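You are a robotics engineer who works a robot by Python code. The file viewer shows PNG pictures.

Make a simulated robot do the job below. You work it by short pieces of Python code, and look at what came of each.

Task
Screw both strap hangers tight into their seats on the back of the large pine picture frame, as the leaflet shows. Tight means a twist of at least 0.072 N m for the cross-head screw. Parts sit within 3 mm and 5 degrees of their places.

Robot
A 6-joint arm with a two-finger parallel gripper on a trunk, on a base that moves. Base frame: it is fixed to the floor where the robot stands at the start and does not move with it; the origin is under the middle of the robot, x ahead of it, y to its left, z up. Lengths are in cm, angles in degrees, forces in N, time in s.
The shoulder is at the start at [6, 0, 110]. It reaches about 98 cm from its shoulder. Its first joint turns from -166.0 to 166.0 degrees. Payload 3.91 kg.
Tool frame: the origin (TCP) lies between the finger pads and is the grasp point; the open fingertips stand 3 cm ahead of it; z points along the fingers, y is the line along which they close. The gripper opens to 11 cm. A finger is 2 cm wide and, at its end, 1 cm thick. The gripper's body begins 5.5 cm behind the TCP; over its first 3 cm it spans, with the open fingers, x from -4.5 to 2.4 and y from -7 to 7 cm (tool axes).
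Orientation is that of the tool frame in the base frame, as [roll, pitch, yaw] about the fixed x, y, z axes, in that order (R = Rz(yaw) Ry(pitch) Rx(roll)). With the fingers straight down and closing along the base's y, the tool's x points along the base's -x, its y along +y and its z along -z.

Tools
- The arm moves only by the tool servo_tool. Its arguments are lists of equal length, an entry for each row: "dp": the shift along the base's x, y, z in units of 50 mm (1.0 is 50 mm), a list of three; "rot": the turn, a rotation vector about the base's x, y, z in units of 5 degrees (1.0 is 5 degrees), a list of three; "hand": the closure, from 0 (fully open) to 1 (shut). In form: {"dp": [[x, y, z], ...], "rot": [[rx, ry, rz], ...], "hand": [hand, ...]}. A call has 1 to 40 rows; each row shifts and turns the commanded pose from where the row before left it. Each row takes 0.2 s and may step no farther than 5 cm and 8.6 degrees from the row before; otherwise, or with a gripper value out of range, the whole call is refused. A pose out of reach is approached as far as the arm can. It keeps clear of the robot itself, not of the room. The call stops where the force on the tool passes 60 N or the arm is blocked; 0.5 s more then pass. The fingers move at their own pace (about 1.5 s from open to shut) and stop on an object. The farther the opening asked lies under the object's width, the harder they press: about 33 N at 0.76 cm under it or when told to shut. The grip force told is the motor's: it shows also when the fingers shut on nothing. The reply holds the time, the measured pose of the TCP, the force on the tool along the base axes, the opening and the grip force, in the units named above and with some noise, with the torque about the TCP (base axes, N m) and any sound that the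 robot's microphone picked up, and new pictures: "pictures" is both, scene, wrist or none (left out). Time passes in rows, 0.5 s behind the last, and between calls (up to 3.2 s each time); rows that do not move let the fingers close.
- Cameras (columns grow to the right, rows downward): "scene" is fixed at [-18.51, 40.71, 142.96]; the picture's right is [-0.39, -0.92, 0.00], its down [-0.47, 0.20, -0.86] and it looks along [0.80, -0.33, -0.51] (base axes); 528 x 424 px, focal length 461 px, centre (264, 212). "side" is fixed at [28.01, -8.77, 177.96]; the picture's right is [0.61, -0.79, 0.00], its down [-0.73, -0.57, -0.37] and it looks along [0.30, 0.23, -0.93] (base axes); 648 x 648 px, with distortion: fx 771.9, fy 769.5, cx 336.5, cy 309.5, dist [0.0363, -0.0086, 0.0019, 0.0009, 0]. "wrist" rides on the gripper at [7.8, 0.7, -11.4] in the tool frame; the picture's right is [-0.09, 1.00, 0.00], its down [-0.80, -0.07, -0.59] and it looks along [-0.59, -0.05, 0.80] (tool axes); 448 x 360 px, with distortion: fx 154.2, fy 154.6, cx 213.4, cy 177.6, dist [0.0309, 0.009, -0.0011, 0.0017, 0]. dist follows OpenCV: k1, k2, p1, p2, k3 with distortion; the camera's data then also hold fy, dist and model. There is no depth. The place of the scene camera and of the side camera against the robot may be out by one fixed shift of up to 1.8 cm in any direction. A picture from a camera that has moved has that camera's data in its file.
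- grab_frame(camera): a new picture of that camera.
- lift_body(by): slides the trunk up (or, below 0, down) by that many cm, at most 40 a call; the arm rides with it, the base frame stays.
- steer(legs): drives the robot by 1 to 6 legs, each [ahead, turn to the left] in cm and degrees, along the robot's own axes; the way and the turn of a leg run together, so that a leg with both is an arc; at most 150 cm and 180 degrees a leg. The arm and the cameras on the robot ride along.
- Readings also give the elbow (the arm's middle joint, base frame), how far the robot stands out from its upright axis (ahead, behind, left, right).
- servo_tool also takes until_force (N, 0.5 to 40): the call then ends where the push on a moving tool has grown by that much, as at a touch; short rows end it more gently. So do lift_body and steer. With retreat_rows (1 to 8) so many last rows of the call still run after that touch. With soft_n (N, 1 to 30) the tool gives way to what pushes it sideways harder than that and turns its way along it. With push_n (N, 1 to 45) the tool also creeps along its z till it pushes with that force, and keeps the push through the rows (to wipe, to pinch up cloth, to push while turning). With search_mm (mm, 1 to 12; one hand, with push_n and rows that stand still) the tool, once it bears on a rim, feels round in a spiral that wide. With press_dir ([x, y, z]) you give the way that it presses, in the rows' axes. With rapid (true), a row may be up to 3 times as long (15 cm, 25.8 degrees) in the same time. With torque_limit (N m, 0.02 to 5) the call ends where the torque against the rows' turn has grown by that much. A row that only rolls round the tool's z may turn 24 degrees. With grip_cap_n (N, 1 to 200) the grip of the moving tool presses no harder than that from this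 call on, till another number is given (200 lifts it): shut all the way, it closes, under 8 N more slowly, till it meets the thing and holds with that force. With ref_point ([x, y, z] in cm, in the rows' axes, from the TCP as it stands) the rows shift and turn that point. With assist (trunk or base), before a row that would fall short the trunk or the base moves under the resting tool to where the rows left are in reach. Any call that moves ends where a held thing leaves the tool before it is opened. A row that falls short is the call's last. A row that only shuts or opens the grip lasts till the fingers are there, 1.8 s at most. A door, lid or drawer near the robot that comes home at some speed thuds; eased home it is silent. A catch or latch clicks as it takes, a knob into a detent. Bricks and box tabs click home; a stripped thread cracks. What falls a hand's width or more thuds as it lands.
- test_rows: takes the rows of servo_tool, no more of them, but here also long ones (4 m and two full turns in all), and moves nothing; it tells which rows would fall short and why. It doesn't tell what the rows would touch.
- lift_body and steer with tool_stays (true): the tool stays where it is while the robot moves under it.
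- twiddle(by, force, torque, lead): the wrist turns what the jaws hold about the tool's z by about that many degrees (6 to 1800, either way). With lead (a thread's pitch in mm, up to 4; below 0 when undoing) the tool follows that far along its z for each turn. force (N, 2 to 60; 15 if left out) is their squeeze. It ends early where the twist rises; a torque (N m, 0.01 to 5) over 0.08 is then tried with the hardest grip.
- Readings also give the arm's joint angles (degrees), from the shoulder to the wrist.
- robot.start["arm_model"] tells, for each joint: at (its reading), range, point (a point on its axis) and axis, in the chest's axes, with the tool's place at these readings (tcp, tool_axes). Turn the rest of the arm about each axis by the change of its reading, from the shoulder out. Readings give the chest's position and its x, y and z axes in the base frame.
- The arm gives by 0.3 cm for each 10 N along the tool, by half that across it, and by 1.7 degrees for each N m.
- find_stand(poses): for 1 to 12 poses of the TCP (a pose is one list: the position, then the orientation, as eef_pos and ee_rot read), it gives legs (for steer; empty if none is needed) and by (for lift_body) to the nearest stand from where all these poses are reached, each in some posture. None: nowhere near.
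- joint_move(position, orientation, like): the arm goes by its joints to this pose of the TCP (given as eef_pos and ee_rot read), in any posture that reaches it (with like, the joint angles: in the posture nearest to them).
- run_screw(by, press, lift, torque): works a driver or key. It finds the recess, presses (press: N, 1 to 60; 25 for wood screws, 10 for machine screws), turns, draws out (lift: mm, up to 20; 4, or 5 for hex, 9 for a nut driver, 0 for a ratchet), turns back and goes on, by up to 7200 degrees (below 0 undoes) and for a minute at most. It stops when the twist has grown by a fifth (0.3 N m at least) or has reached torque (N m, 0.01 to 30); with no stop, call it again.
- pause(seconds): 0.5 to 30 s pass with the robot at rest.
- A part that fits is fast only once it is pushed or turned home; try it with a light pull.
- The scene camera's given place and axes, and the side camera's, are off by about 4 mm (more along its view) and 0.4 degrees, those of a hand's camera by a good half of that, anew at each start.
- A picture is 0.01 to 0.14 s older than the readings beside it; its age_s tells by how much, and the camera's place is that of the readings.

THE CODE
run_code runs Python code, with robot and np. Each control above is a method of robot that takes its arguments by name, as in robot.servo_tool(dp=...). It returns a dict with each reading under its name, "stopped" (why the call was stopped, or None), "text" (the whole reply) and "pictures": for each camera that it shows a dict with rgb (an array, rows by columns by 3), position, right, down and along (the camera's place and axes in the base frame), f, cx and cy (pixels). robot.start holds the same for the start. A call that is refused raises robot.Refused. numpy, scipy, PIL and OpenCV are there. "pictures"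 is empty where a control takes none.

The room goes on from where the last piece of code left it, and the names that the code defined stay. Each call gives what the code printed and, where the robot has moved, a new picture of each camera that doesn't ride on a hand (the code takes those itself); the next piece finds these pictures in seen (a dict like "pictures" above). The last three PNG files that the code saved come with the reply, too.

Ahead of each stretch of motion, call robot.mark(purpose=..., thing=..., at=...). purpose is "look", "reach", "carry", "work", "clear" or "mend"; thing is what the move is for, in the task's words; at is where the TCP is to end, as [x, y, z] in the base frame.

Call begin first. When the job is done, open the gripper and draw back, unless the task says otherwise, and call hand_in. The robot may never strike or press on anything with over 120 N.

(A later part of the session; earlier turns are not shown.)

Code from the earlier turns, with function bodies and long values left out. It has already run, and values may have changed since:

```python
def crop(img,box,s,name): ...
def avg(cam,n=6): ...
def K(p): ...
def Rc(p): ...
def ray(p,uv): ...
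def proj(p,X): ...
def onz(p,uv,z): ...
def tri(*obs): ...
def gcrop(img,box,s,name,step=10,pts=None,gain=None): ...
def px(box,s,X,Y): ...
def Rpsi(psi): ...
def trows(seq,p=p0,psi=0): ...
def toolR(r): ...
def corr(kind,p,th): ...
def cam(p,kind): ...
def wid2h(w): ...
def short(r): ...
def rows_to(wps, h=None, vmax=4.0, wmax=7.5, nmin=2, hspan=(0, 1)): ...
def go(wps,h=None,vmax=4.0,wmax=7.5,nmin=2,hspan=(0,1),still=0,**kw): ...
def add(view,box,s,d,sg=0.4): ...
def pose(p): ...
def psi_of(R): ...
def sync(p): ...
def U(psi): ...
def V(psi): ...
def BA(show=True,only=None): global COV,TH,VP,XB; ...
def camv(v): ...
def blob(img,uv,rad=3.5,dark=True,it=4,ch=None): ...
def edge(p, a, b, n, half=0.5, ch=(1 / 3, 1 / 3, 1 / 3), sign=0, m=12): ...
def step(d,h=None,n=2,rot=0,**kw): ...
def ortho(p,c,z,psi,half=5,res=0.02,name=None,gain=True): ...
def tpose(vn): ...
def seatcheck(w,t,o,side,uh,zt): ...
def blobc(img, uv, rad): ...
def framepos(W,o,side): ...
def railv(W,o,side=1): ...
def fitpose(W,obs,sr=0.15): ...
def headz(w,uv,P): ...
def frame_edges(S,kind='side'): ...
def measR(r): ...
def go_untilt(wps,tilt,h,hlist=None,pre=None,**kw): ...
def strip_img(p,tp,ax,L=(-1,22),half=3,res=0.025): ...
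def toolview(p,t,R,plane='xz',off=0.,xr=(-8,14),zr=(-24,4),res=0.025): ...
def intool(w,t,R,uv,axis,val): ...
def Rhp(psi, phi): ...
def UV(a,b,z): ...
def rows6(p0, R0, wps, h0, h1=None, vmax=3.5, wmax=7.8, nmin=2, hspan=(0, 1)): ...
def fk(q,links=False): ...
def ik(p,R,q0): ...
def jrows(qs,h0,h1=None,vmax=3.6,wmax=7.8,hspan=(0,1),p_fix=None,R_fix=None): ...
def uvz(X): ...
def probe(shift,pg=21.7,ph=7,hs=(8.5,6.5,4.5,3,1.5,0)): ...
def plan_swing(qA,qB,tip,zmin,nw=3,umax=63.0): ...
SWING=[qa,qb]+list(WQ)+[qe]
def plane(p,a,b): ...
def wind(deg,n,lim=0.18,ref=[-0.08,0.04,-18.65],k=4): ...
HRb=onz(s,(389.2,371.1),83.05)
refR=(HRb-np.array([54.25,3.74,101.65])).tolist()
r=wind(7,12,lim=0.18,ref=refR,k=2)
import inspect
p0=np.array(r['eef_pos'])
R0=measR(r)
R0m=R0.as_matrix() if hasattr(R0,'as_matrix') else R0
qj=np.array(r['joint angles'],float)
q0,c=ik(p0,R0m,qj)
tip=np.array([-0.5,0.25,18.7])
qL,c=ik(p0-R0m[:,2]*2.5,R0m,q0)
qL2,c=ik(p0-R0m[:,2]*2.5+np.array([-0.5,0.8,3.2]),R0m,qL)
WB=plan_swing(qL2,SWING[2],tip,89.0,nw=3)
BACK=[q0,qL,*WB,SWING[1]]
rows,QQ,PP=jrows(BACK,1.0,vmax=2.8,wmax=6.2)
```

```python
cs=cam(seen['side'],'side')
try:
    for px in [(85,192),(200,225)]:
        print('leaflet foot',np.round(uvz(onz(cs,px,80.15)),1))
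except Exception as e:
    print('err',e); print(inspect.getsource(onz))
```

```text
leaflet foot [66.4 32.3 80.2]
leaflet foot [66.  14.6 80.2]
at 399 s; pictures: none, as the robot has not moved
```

```python
robot.mark(purpose='carry',thing='screwdriver',at=[34.08,33.73,82.3])
r=robot.servo_tool(**rows,pictures='wrist'); short(r); print(r['text'][:600])
from PIL import Image
Image.fromarray(r['pictures']['wrist']['rgb']).resize((896,720),Image.LANCZOS).save('w.png')
```

```text
{'stopped': None, 'clock': 404.4, 'eef_pos': [34.13, 33.63, 86.47], 'ee_rot': [179.9, 82.5, -163.1], 'ft_force': [1.1, 0.0, -2.1], 'ft_torque': [-0.01, 0.05, -0.01], 'grip_width': 3.22, 'grip_force': 32.9, 'joint angles': [-72.6, 62.0, 0.0, 136.4, 55.0, -93.0, 15.1]}
clock: 404.4
eef_pos: [34.13, 33.63, 86.47]
ee_rot: [179.9, 82.5, -163.1]
ft_force: [1.1, 0.0, -2.1]
ft_torque: [-0.01, 0.05, -0.01]
grip_width: 3.22
grip_force: 32.9
joint angles: [-72.6, 62.0, 0.0, 136.4, 55.0, -93.0, 15.1]
elbow: [17.15, 35.39, 125.63]
joints allow a turn about the tool's z of: [150.0, -180.0]
trunk travel left (down, up): [-52.5, 8.5]
robot x, y, heading: [-0.04, 0.24, 0.2]
stands out: [37.9, 26.0, 42.9, 26.3]
chest position: [0.14, -0.02, 110.01]
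chest axes: [[1.0, 0.0001, -0.0002], [-0.0001, 1.0, -0.0001], [0.0002, 0.0001, 1.0]]
at 404 s; pictures: scene, side, w.png
```

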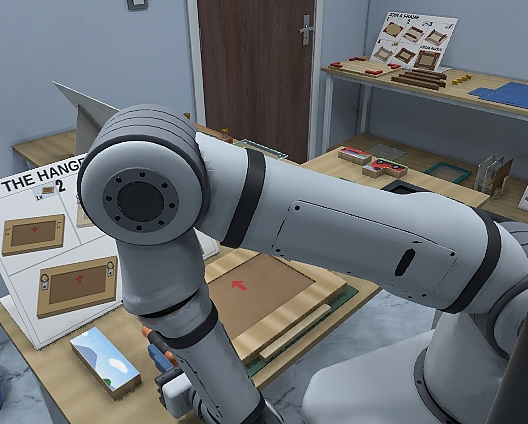

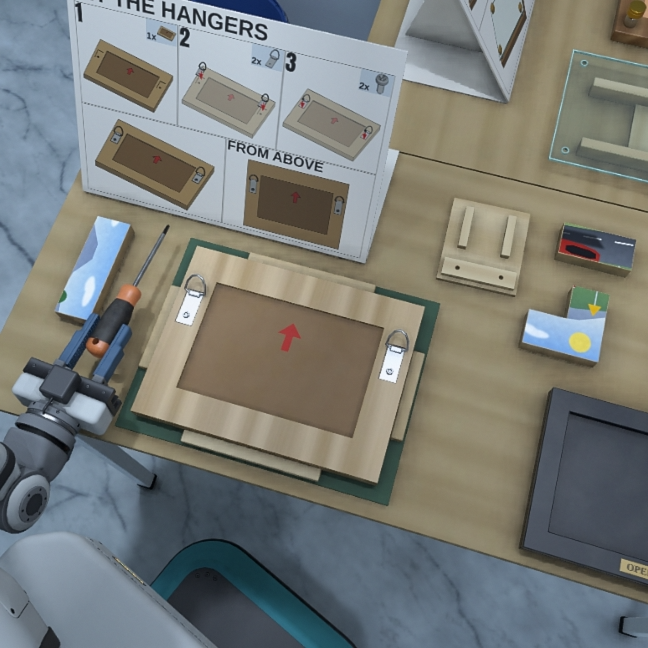

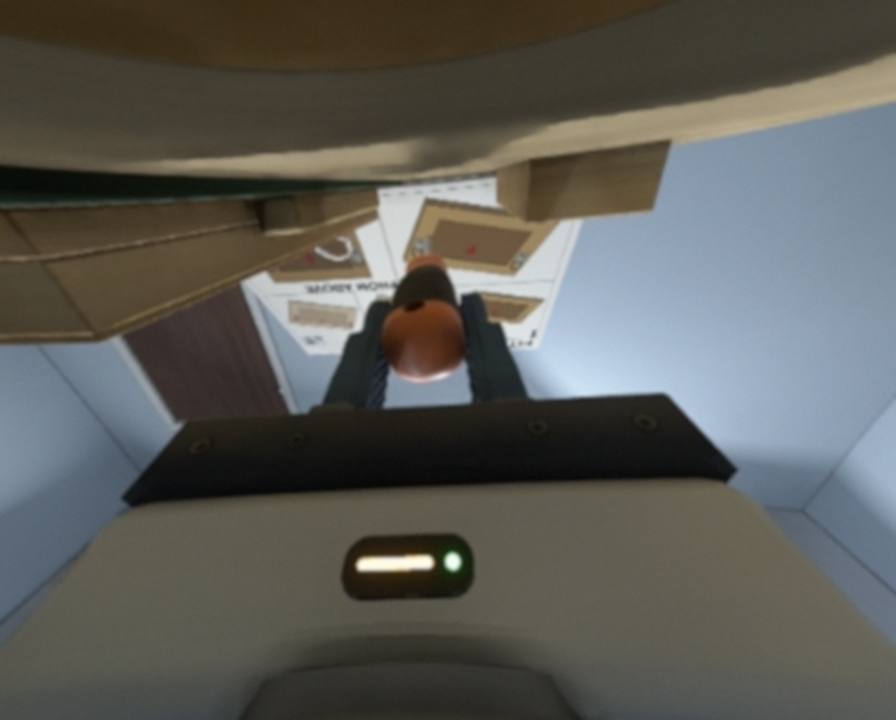

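```python
robot.mark(purpose='carry',thing='screwdriver',at=[34.08,33.73,82.3])
dz=np.array([0.6,1.2,1.1,0.6,0.3,0.2,0.15,0.1]); fr=dz/dz.sum()
dxy=np.array([34.08,33.73])-np.array(r['eef_pos'][:2])
r=robot.servo_tool(dp=[[dxy[0]*f/5,dxy[1]*f/5,-d/5] for d,f in zip(dz,fr)],rot=[[0,0,0]]*len(dz),hand=[1.0]*len(dz),until_force=3,pictures='wrist'); short(r)
print(r['text'][:200])
Image.fromarray(r['pictures']['wrist']['rgb']).resize((896,720),Image.LANCZOS).save('w.png')
```

```text
{'stopped': "stopped in row 8: the force on the tool changed by as much as was asked; the commanded pose now lies on the row's line, as far along as the tool got", 'clock': 407.5, 'eef_pos': [34.0, 33.77, 82.23], 'ee_rot': [179.9, 82.6, -163.2], 'ft_force': [0.1, 0.0, -0.5], 'ft_torque': [-0.02, 0.06, 0.02], 'grip_width': 3.22, 'grip_force': 33.2, 'joint angles': [-72.8, 68.8, 0.0, 131.9, 55.4, -94.4, 17.1]}
clock: 407.5
eef_pos: [34.0, 33.77, 82.23]
ee_rot: [179.9, 82.6, -163.2]
ft_force: [0.1, 0.0, -0.5]
ft_torque: [-0.02, 0.06, 0.02]
grip_width: 3.22
grip_force: 33.2
joint angles: [-72.8, 68.8, 0.0, 13
at 408 s; pictures: scene, side, w.png
```

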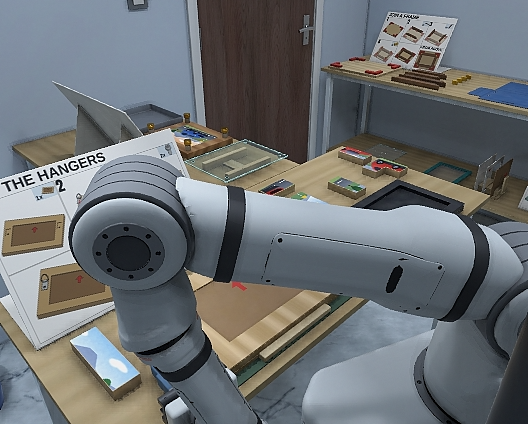

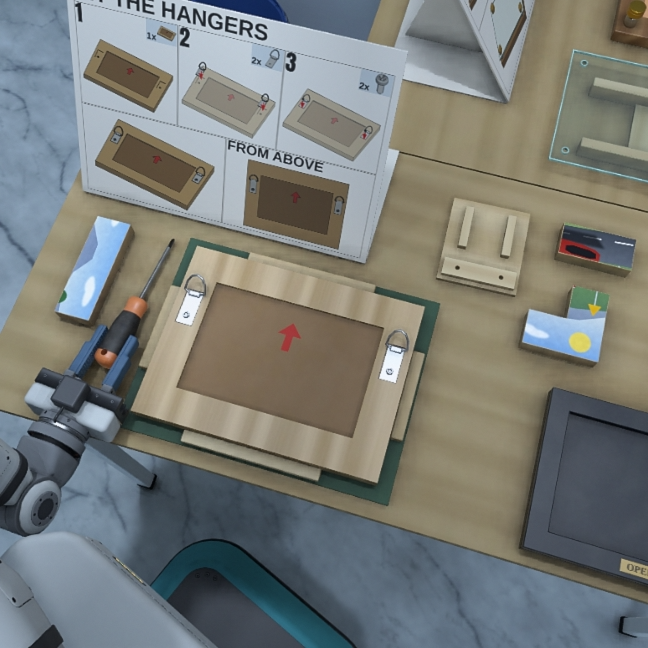

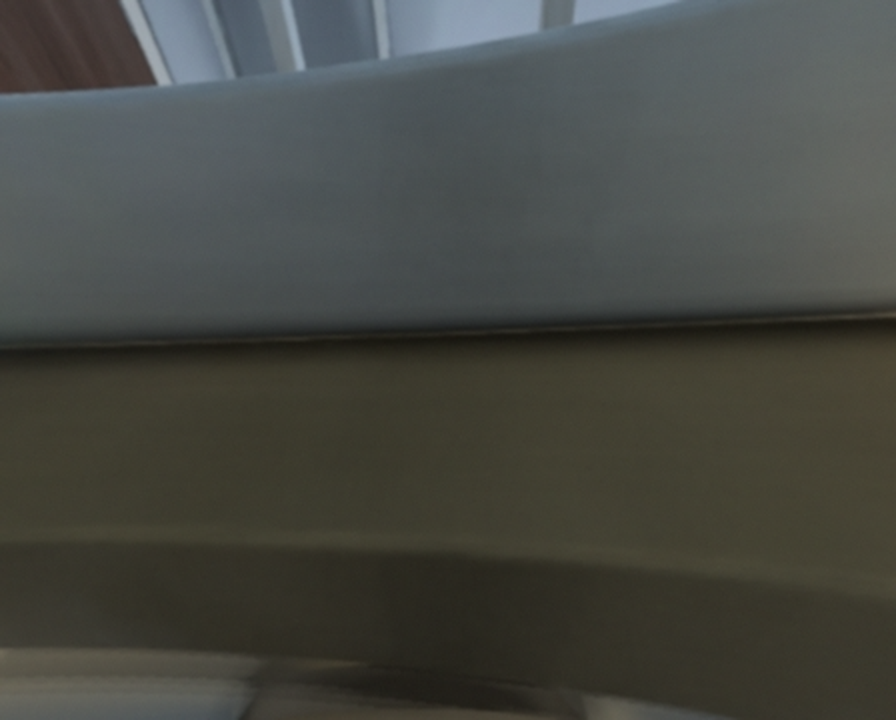

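```python
h=wid2h(4.7); print(h)
dz=[0,0,0,0.6,1.6,2.4,2.6,2.4,1.6,0.8]
hand=[h,h,h,h,h,h,h,0.25,0.0,0.0]
rows=dict(dp=[[0,0,d/5] for d in dz],rot=[[0,0,0]]*len(dz),hand=hand)
t=robot.test_rows(**rows)['text']; print(t)
if 'every row is in reach' in t:
    robot.mark(purpose='clear',thing='screwdriver',at=[34.0,33.77,94.2])
    r=robot.servo_tool(**rows,pictures='wrist'); short(r); print(r['text'][:700])
    Image.fromarray(r['pictures']['wrist']['rgb']).resize((896,720),Image.LANCZOS).save('w.png')
```

```text
0.5727272727272728
every row is in reach
{'stopped': None, 'clock': 410.6, 'eef_pos': [34.03, 33.75, 94.24], 'ee_rot': [179.2, 82.6, -163.5], 'ft_force': [-0.5, -0.2, 0.5], 'ft_torque': [0.01, -0.01, 0.02], 'grip_width': 11.0, 'grip_force': 0.2, 'joint angles': [-72.5, 47.9, 0.0, 142.7, 54.7, -88.8, 8.9]}
clock: 410.6
eef_pos: [34.03, 33.75, 94.24]
ee_rot: [179.2, 82.6, -163.5]
ft_force: [-0.5, -0.2, 0.5]
ft_torque: [0.01, -0.01, 0.02]
grip_width: 11.0
grip_force: 0.2
joint angles: [-72.5, 47.9, 0.0, 142.7, 54.7, -88.8, 8.9]
elbow: [15.84, 30.66, 133.83]
joints allow a turn about the tool's z of: [160.0, -180.0]
trunk travel left (down, up): [-52.5, 8.5]
robot x, y, heading: [-0.04, 0.24, 0.2]
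stands out: [39.0, 26.0, 40.9, 26.3]
chest position: [0.12, -0.02, 110.0]
chest axes: [[1.0, 0.0001, 0.0], [-0.0001, 1.0, -0.0001], [0.0, 0.0001, 1.0]]
at 411 s; pictures: scene, side, w.png
```

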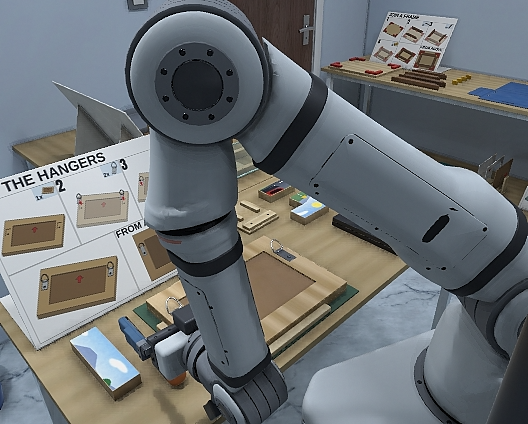

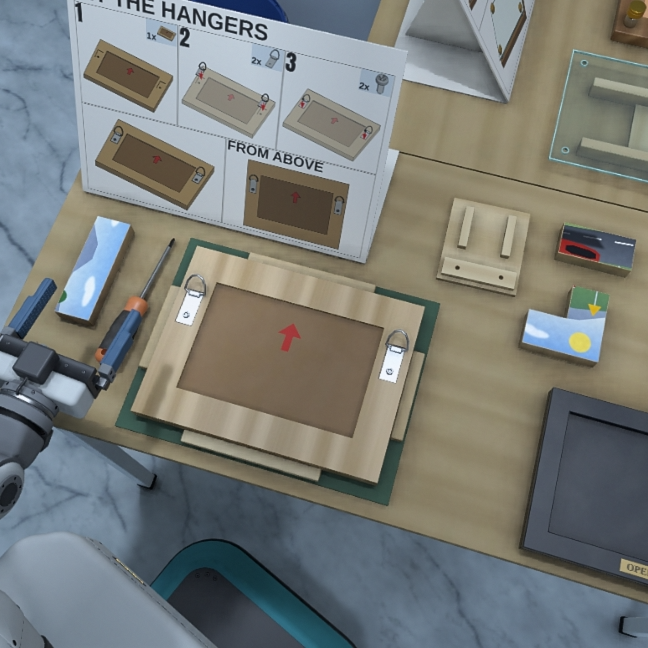

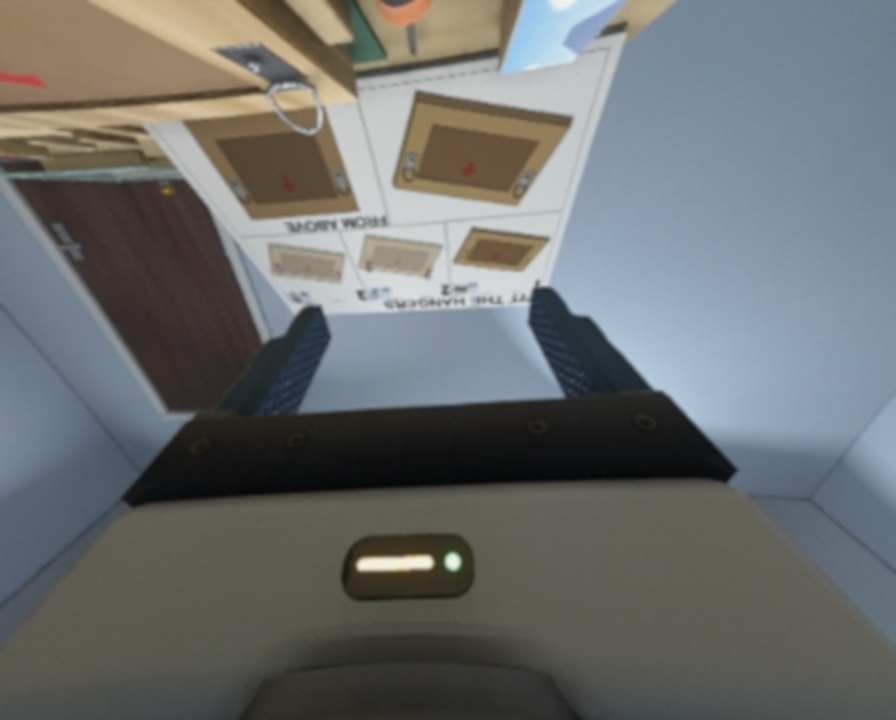

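```python
import cv2
ims=[robot.grab_frame(camera='side')['pictures']['side'] for _ in range(5)]
F=np.mean([p['rgb'].astype(float) for p in ims],axis=0).astype(np.uint8)
S=robot.start['pictures']['side']['rgb']
Image.fromarray(np.hstack([S,F])).save('cmp.png')
A=Image.fromarray(F).crop((160,262,224,336)).resize((640,740),Image.BICUBIC)
B=Image.fromarray(F).crop((362,320,426,394)).resize((640,740),Image.BICUBIC)
Image.fromarray(np.hstack([np.array(A),np.array(B)])).save('hang.png')
cs=cam(ims[0],'side')
for name,box in (('L',(170,288,205,330)),('R',(374,343,410,388))):
    x0,y0,x1,y1=box; sub=cv2.resize(F[y0:y1,x0:x1],None,fx=8,fy=8,interpolation=cv2.INTER_CUBIC)
    m=(sub[...,2]>215).astype(np.uint8)
    cnt=max(cv2.findContours(m,cv2.RETR_EXTERNAL,cv2.CHAIN_APPROX_NONE)[0],key=cv2.contourArea)[:,0,:]
    P=np.array([uvz(onz(cs,((x+0.5)/8-0.5+x0,(y+0.5)/8-0.5+y0),82.9))[:2] for x,y in cnt])
    lo,hi=P[:,0].min(),P[:,0].max(); mid=P[:,1].mean(); k=(P[:,0]>lo+0.4)&(P[:,0]<lo+3.0)
    an=[np.degrees(np.arctan(np.polyfit(P[k&s,0],P[k&s,1],1)[0])) for s in (P[:,1]>mid,P[:,1]<mid)]
    print(name,'u',round(lo,2),round(hi,2),'v',round(P[k&(P[:,1]>mid),1].mean(),2),round(P[k&(P[:,1]<mid),1].mean(),2),'edge angles',np.round(an,1))
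print('driver tip',np.round(onz(cs,(173,239),80.7),2))
```

```text
L u 50.5 54.8 v 11.81 9.77 edge angles [ 0.2 -1.2]
R u 50.4 54.7 v -15.86 -17.9 edge angles [-0.2  0. ]
driver tip [51.67 39.32 80.7 ]
at 411 s; pictures: cmp.png, hang.png
```

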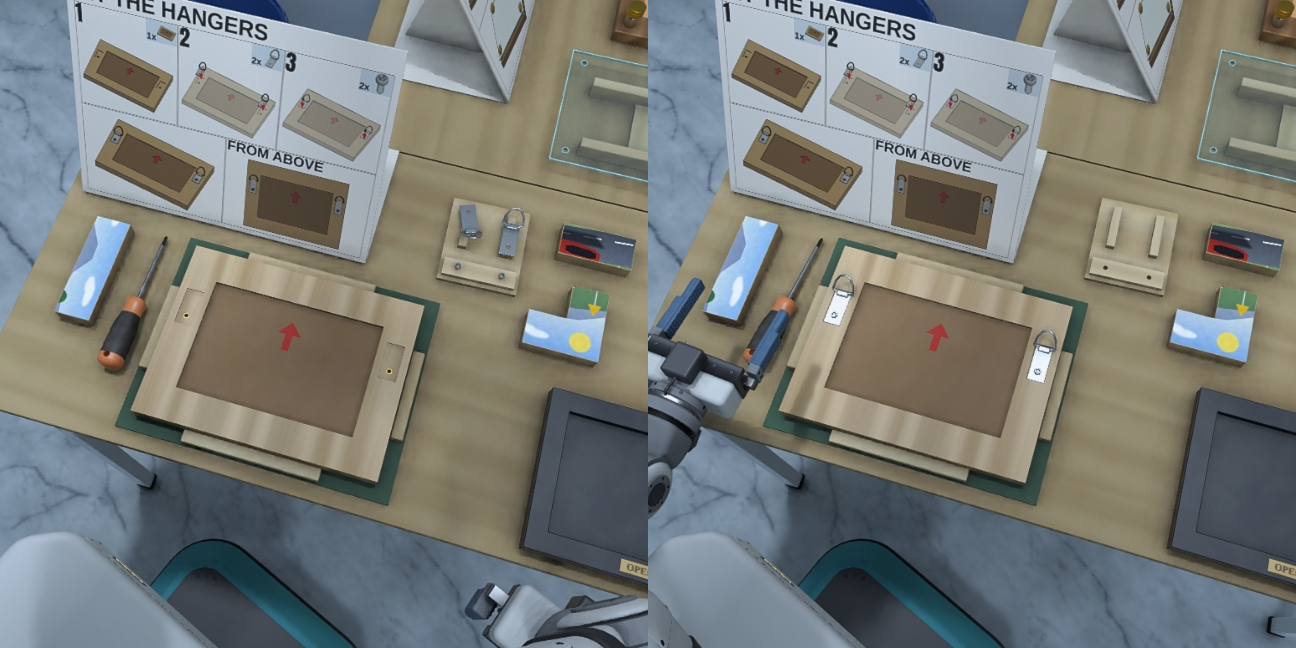

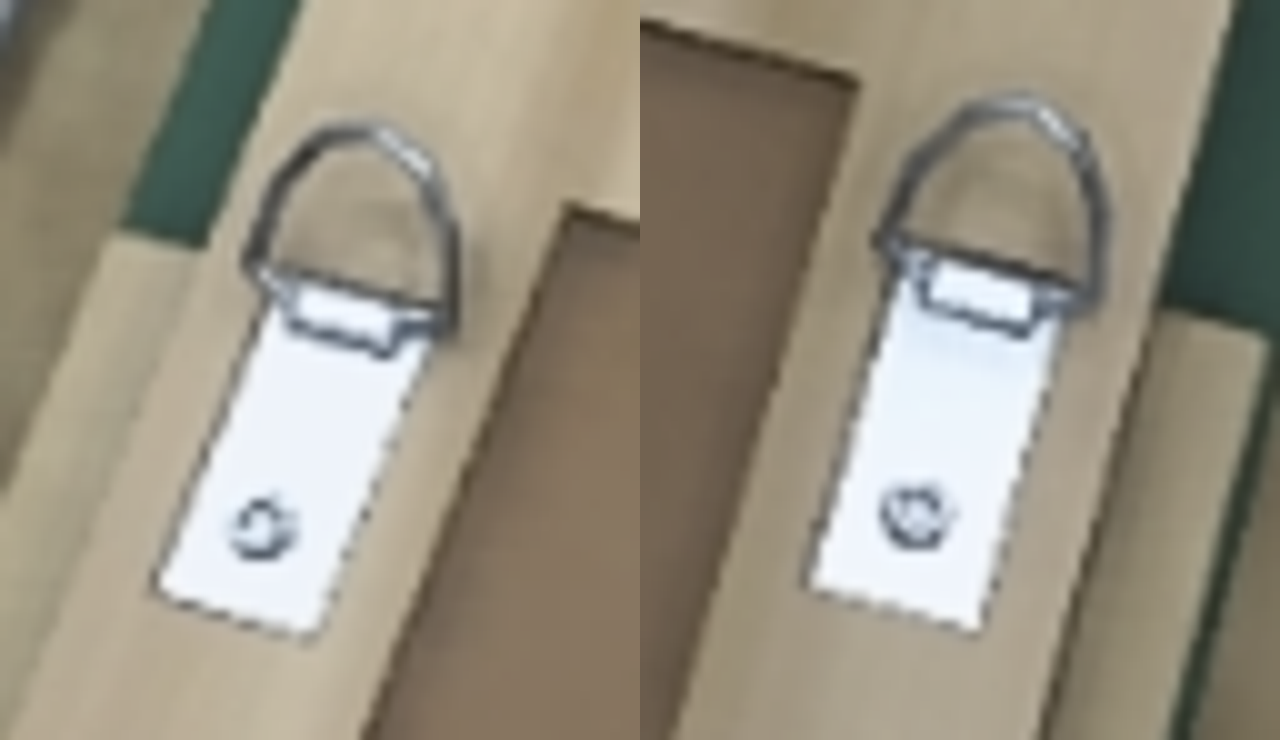

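Request:
hand_in()

```text
Handed in.
```

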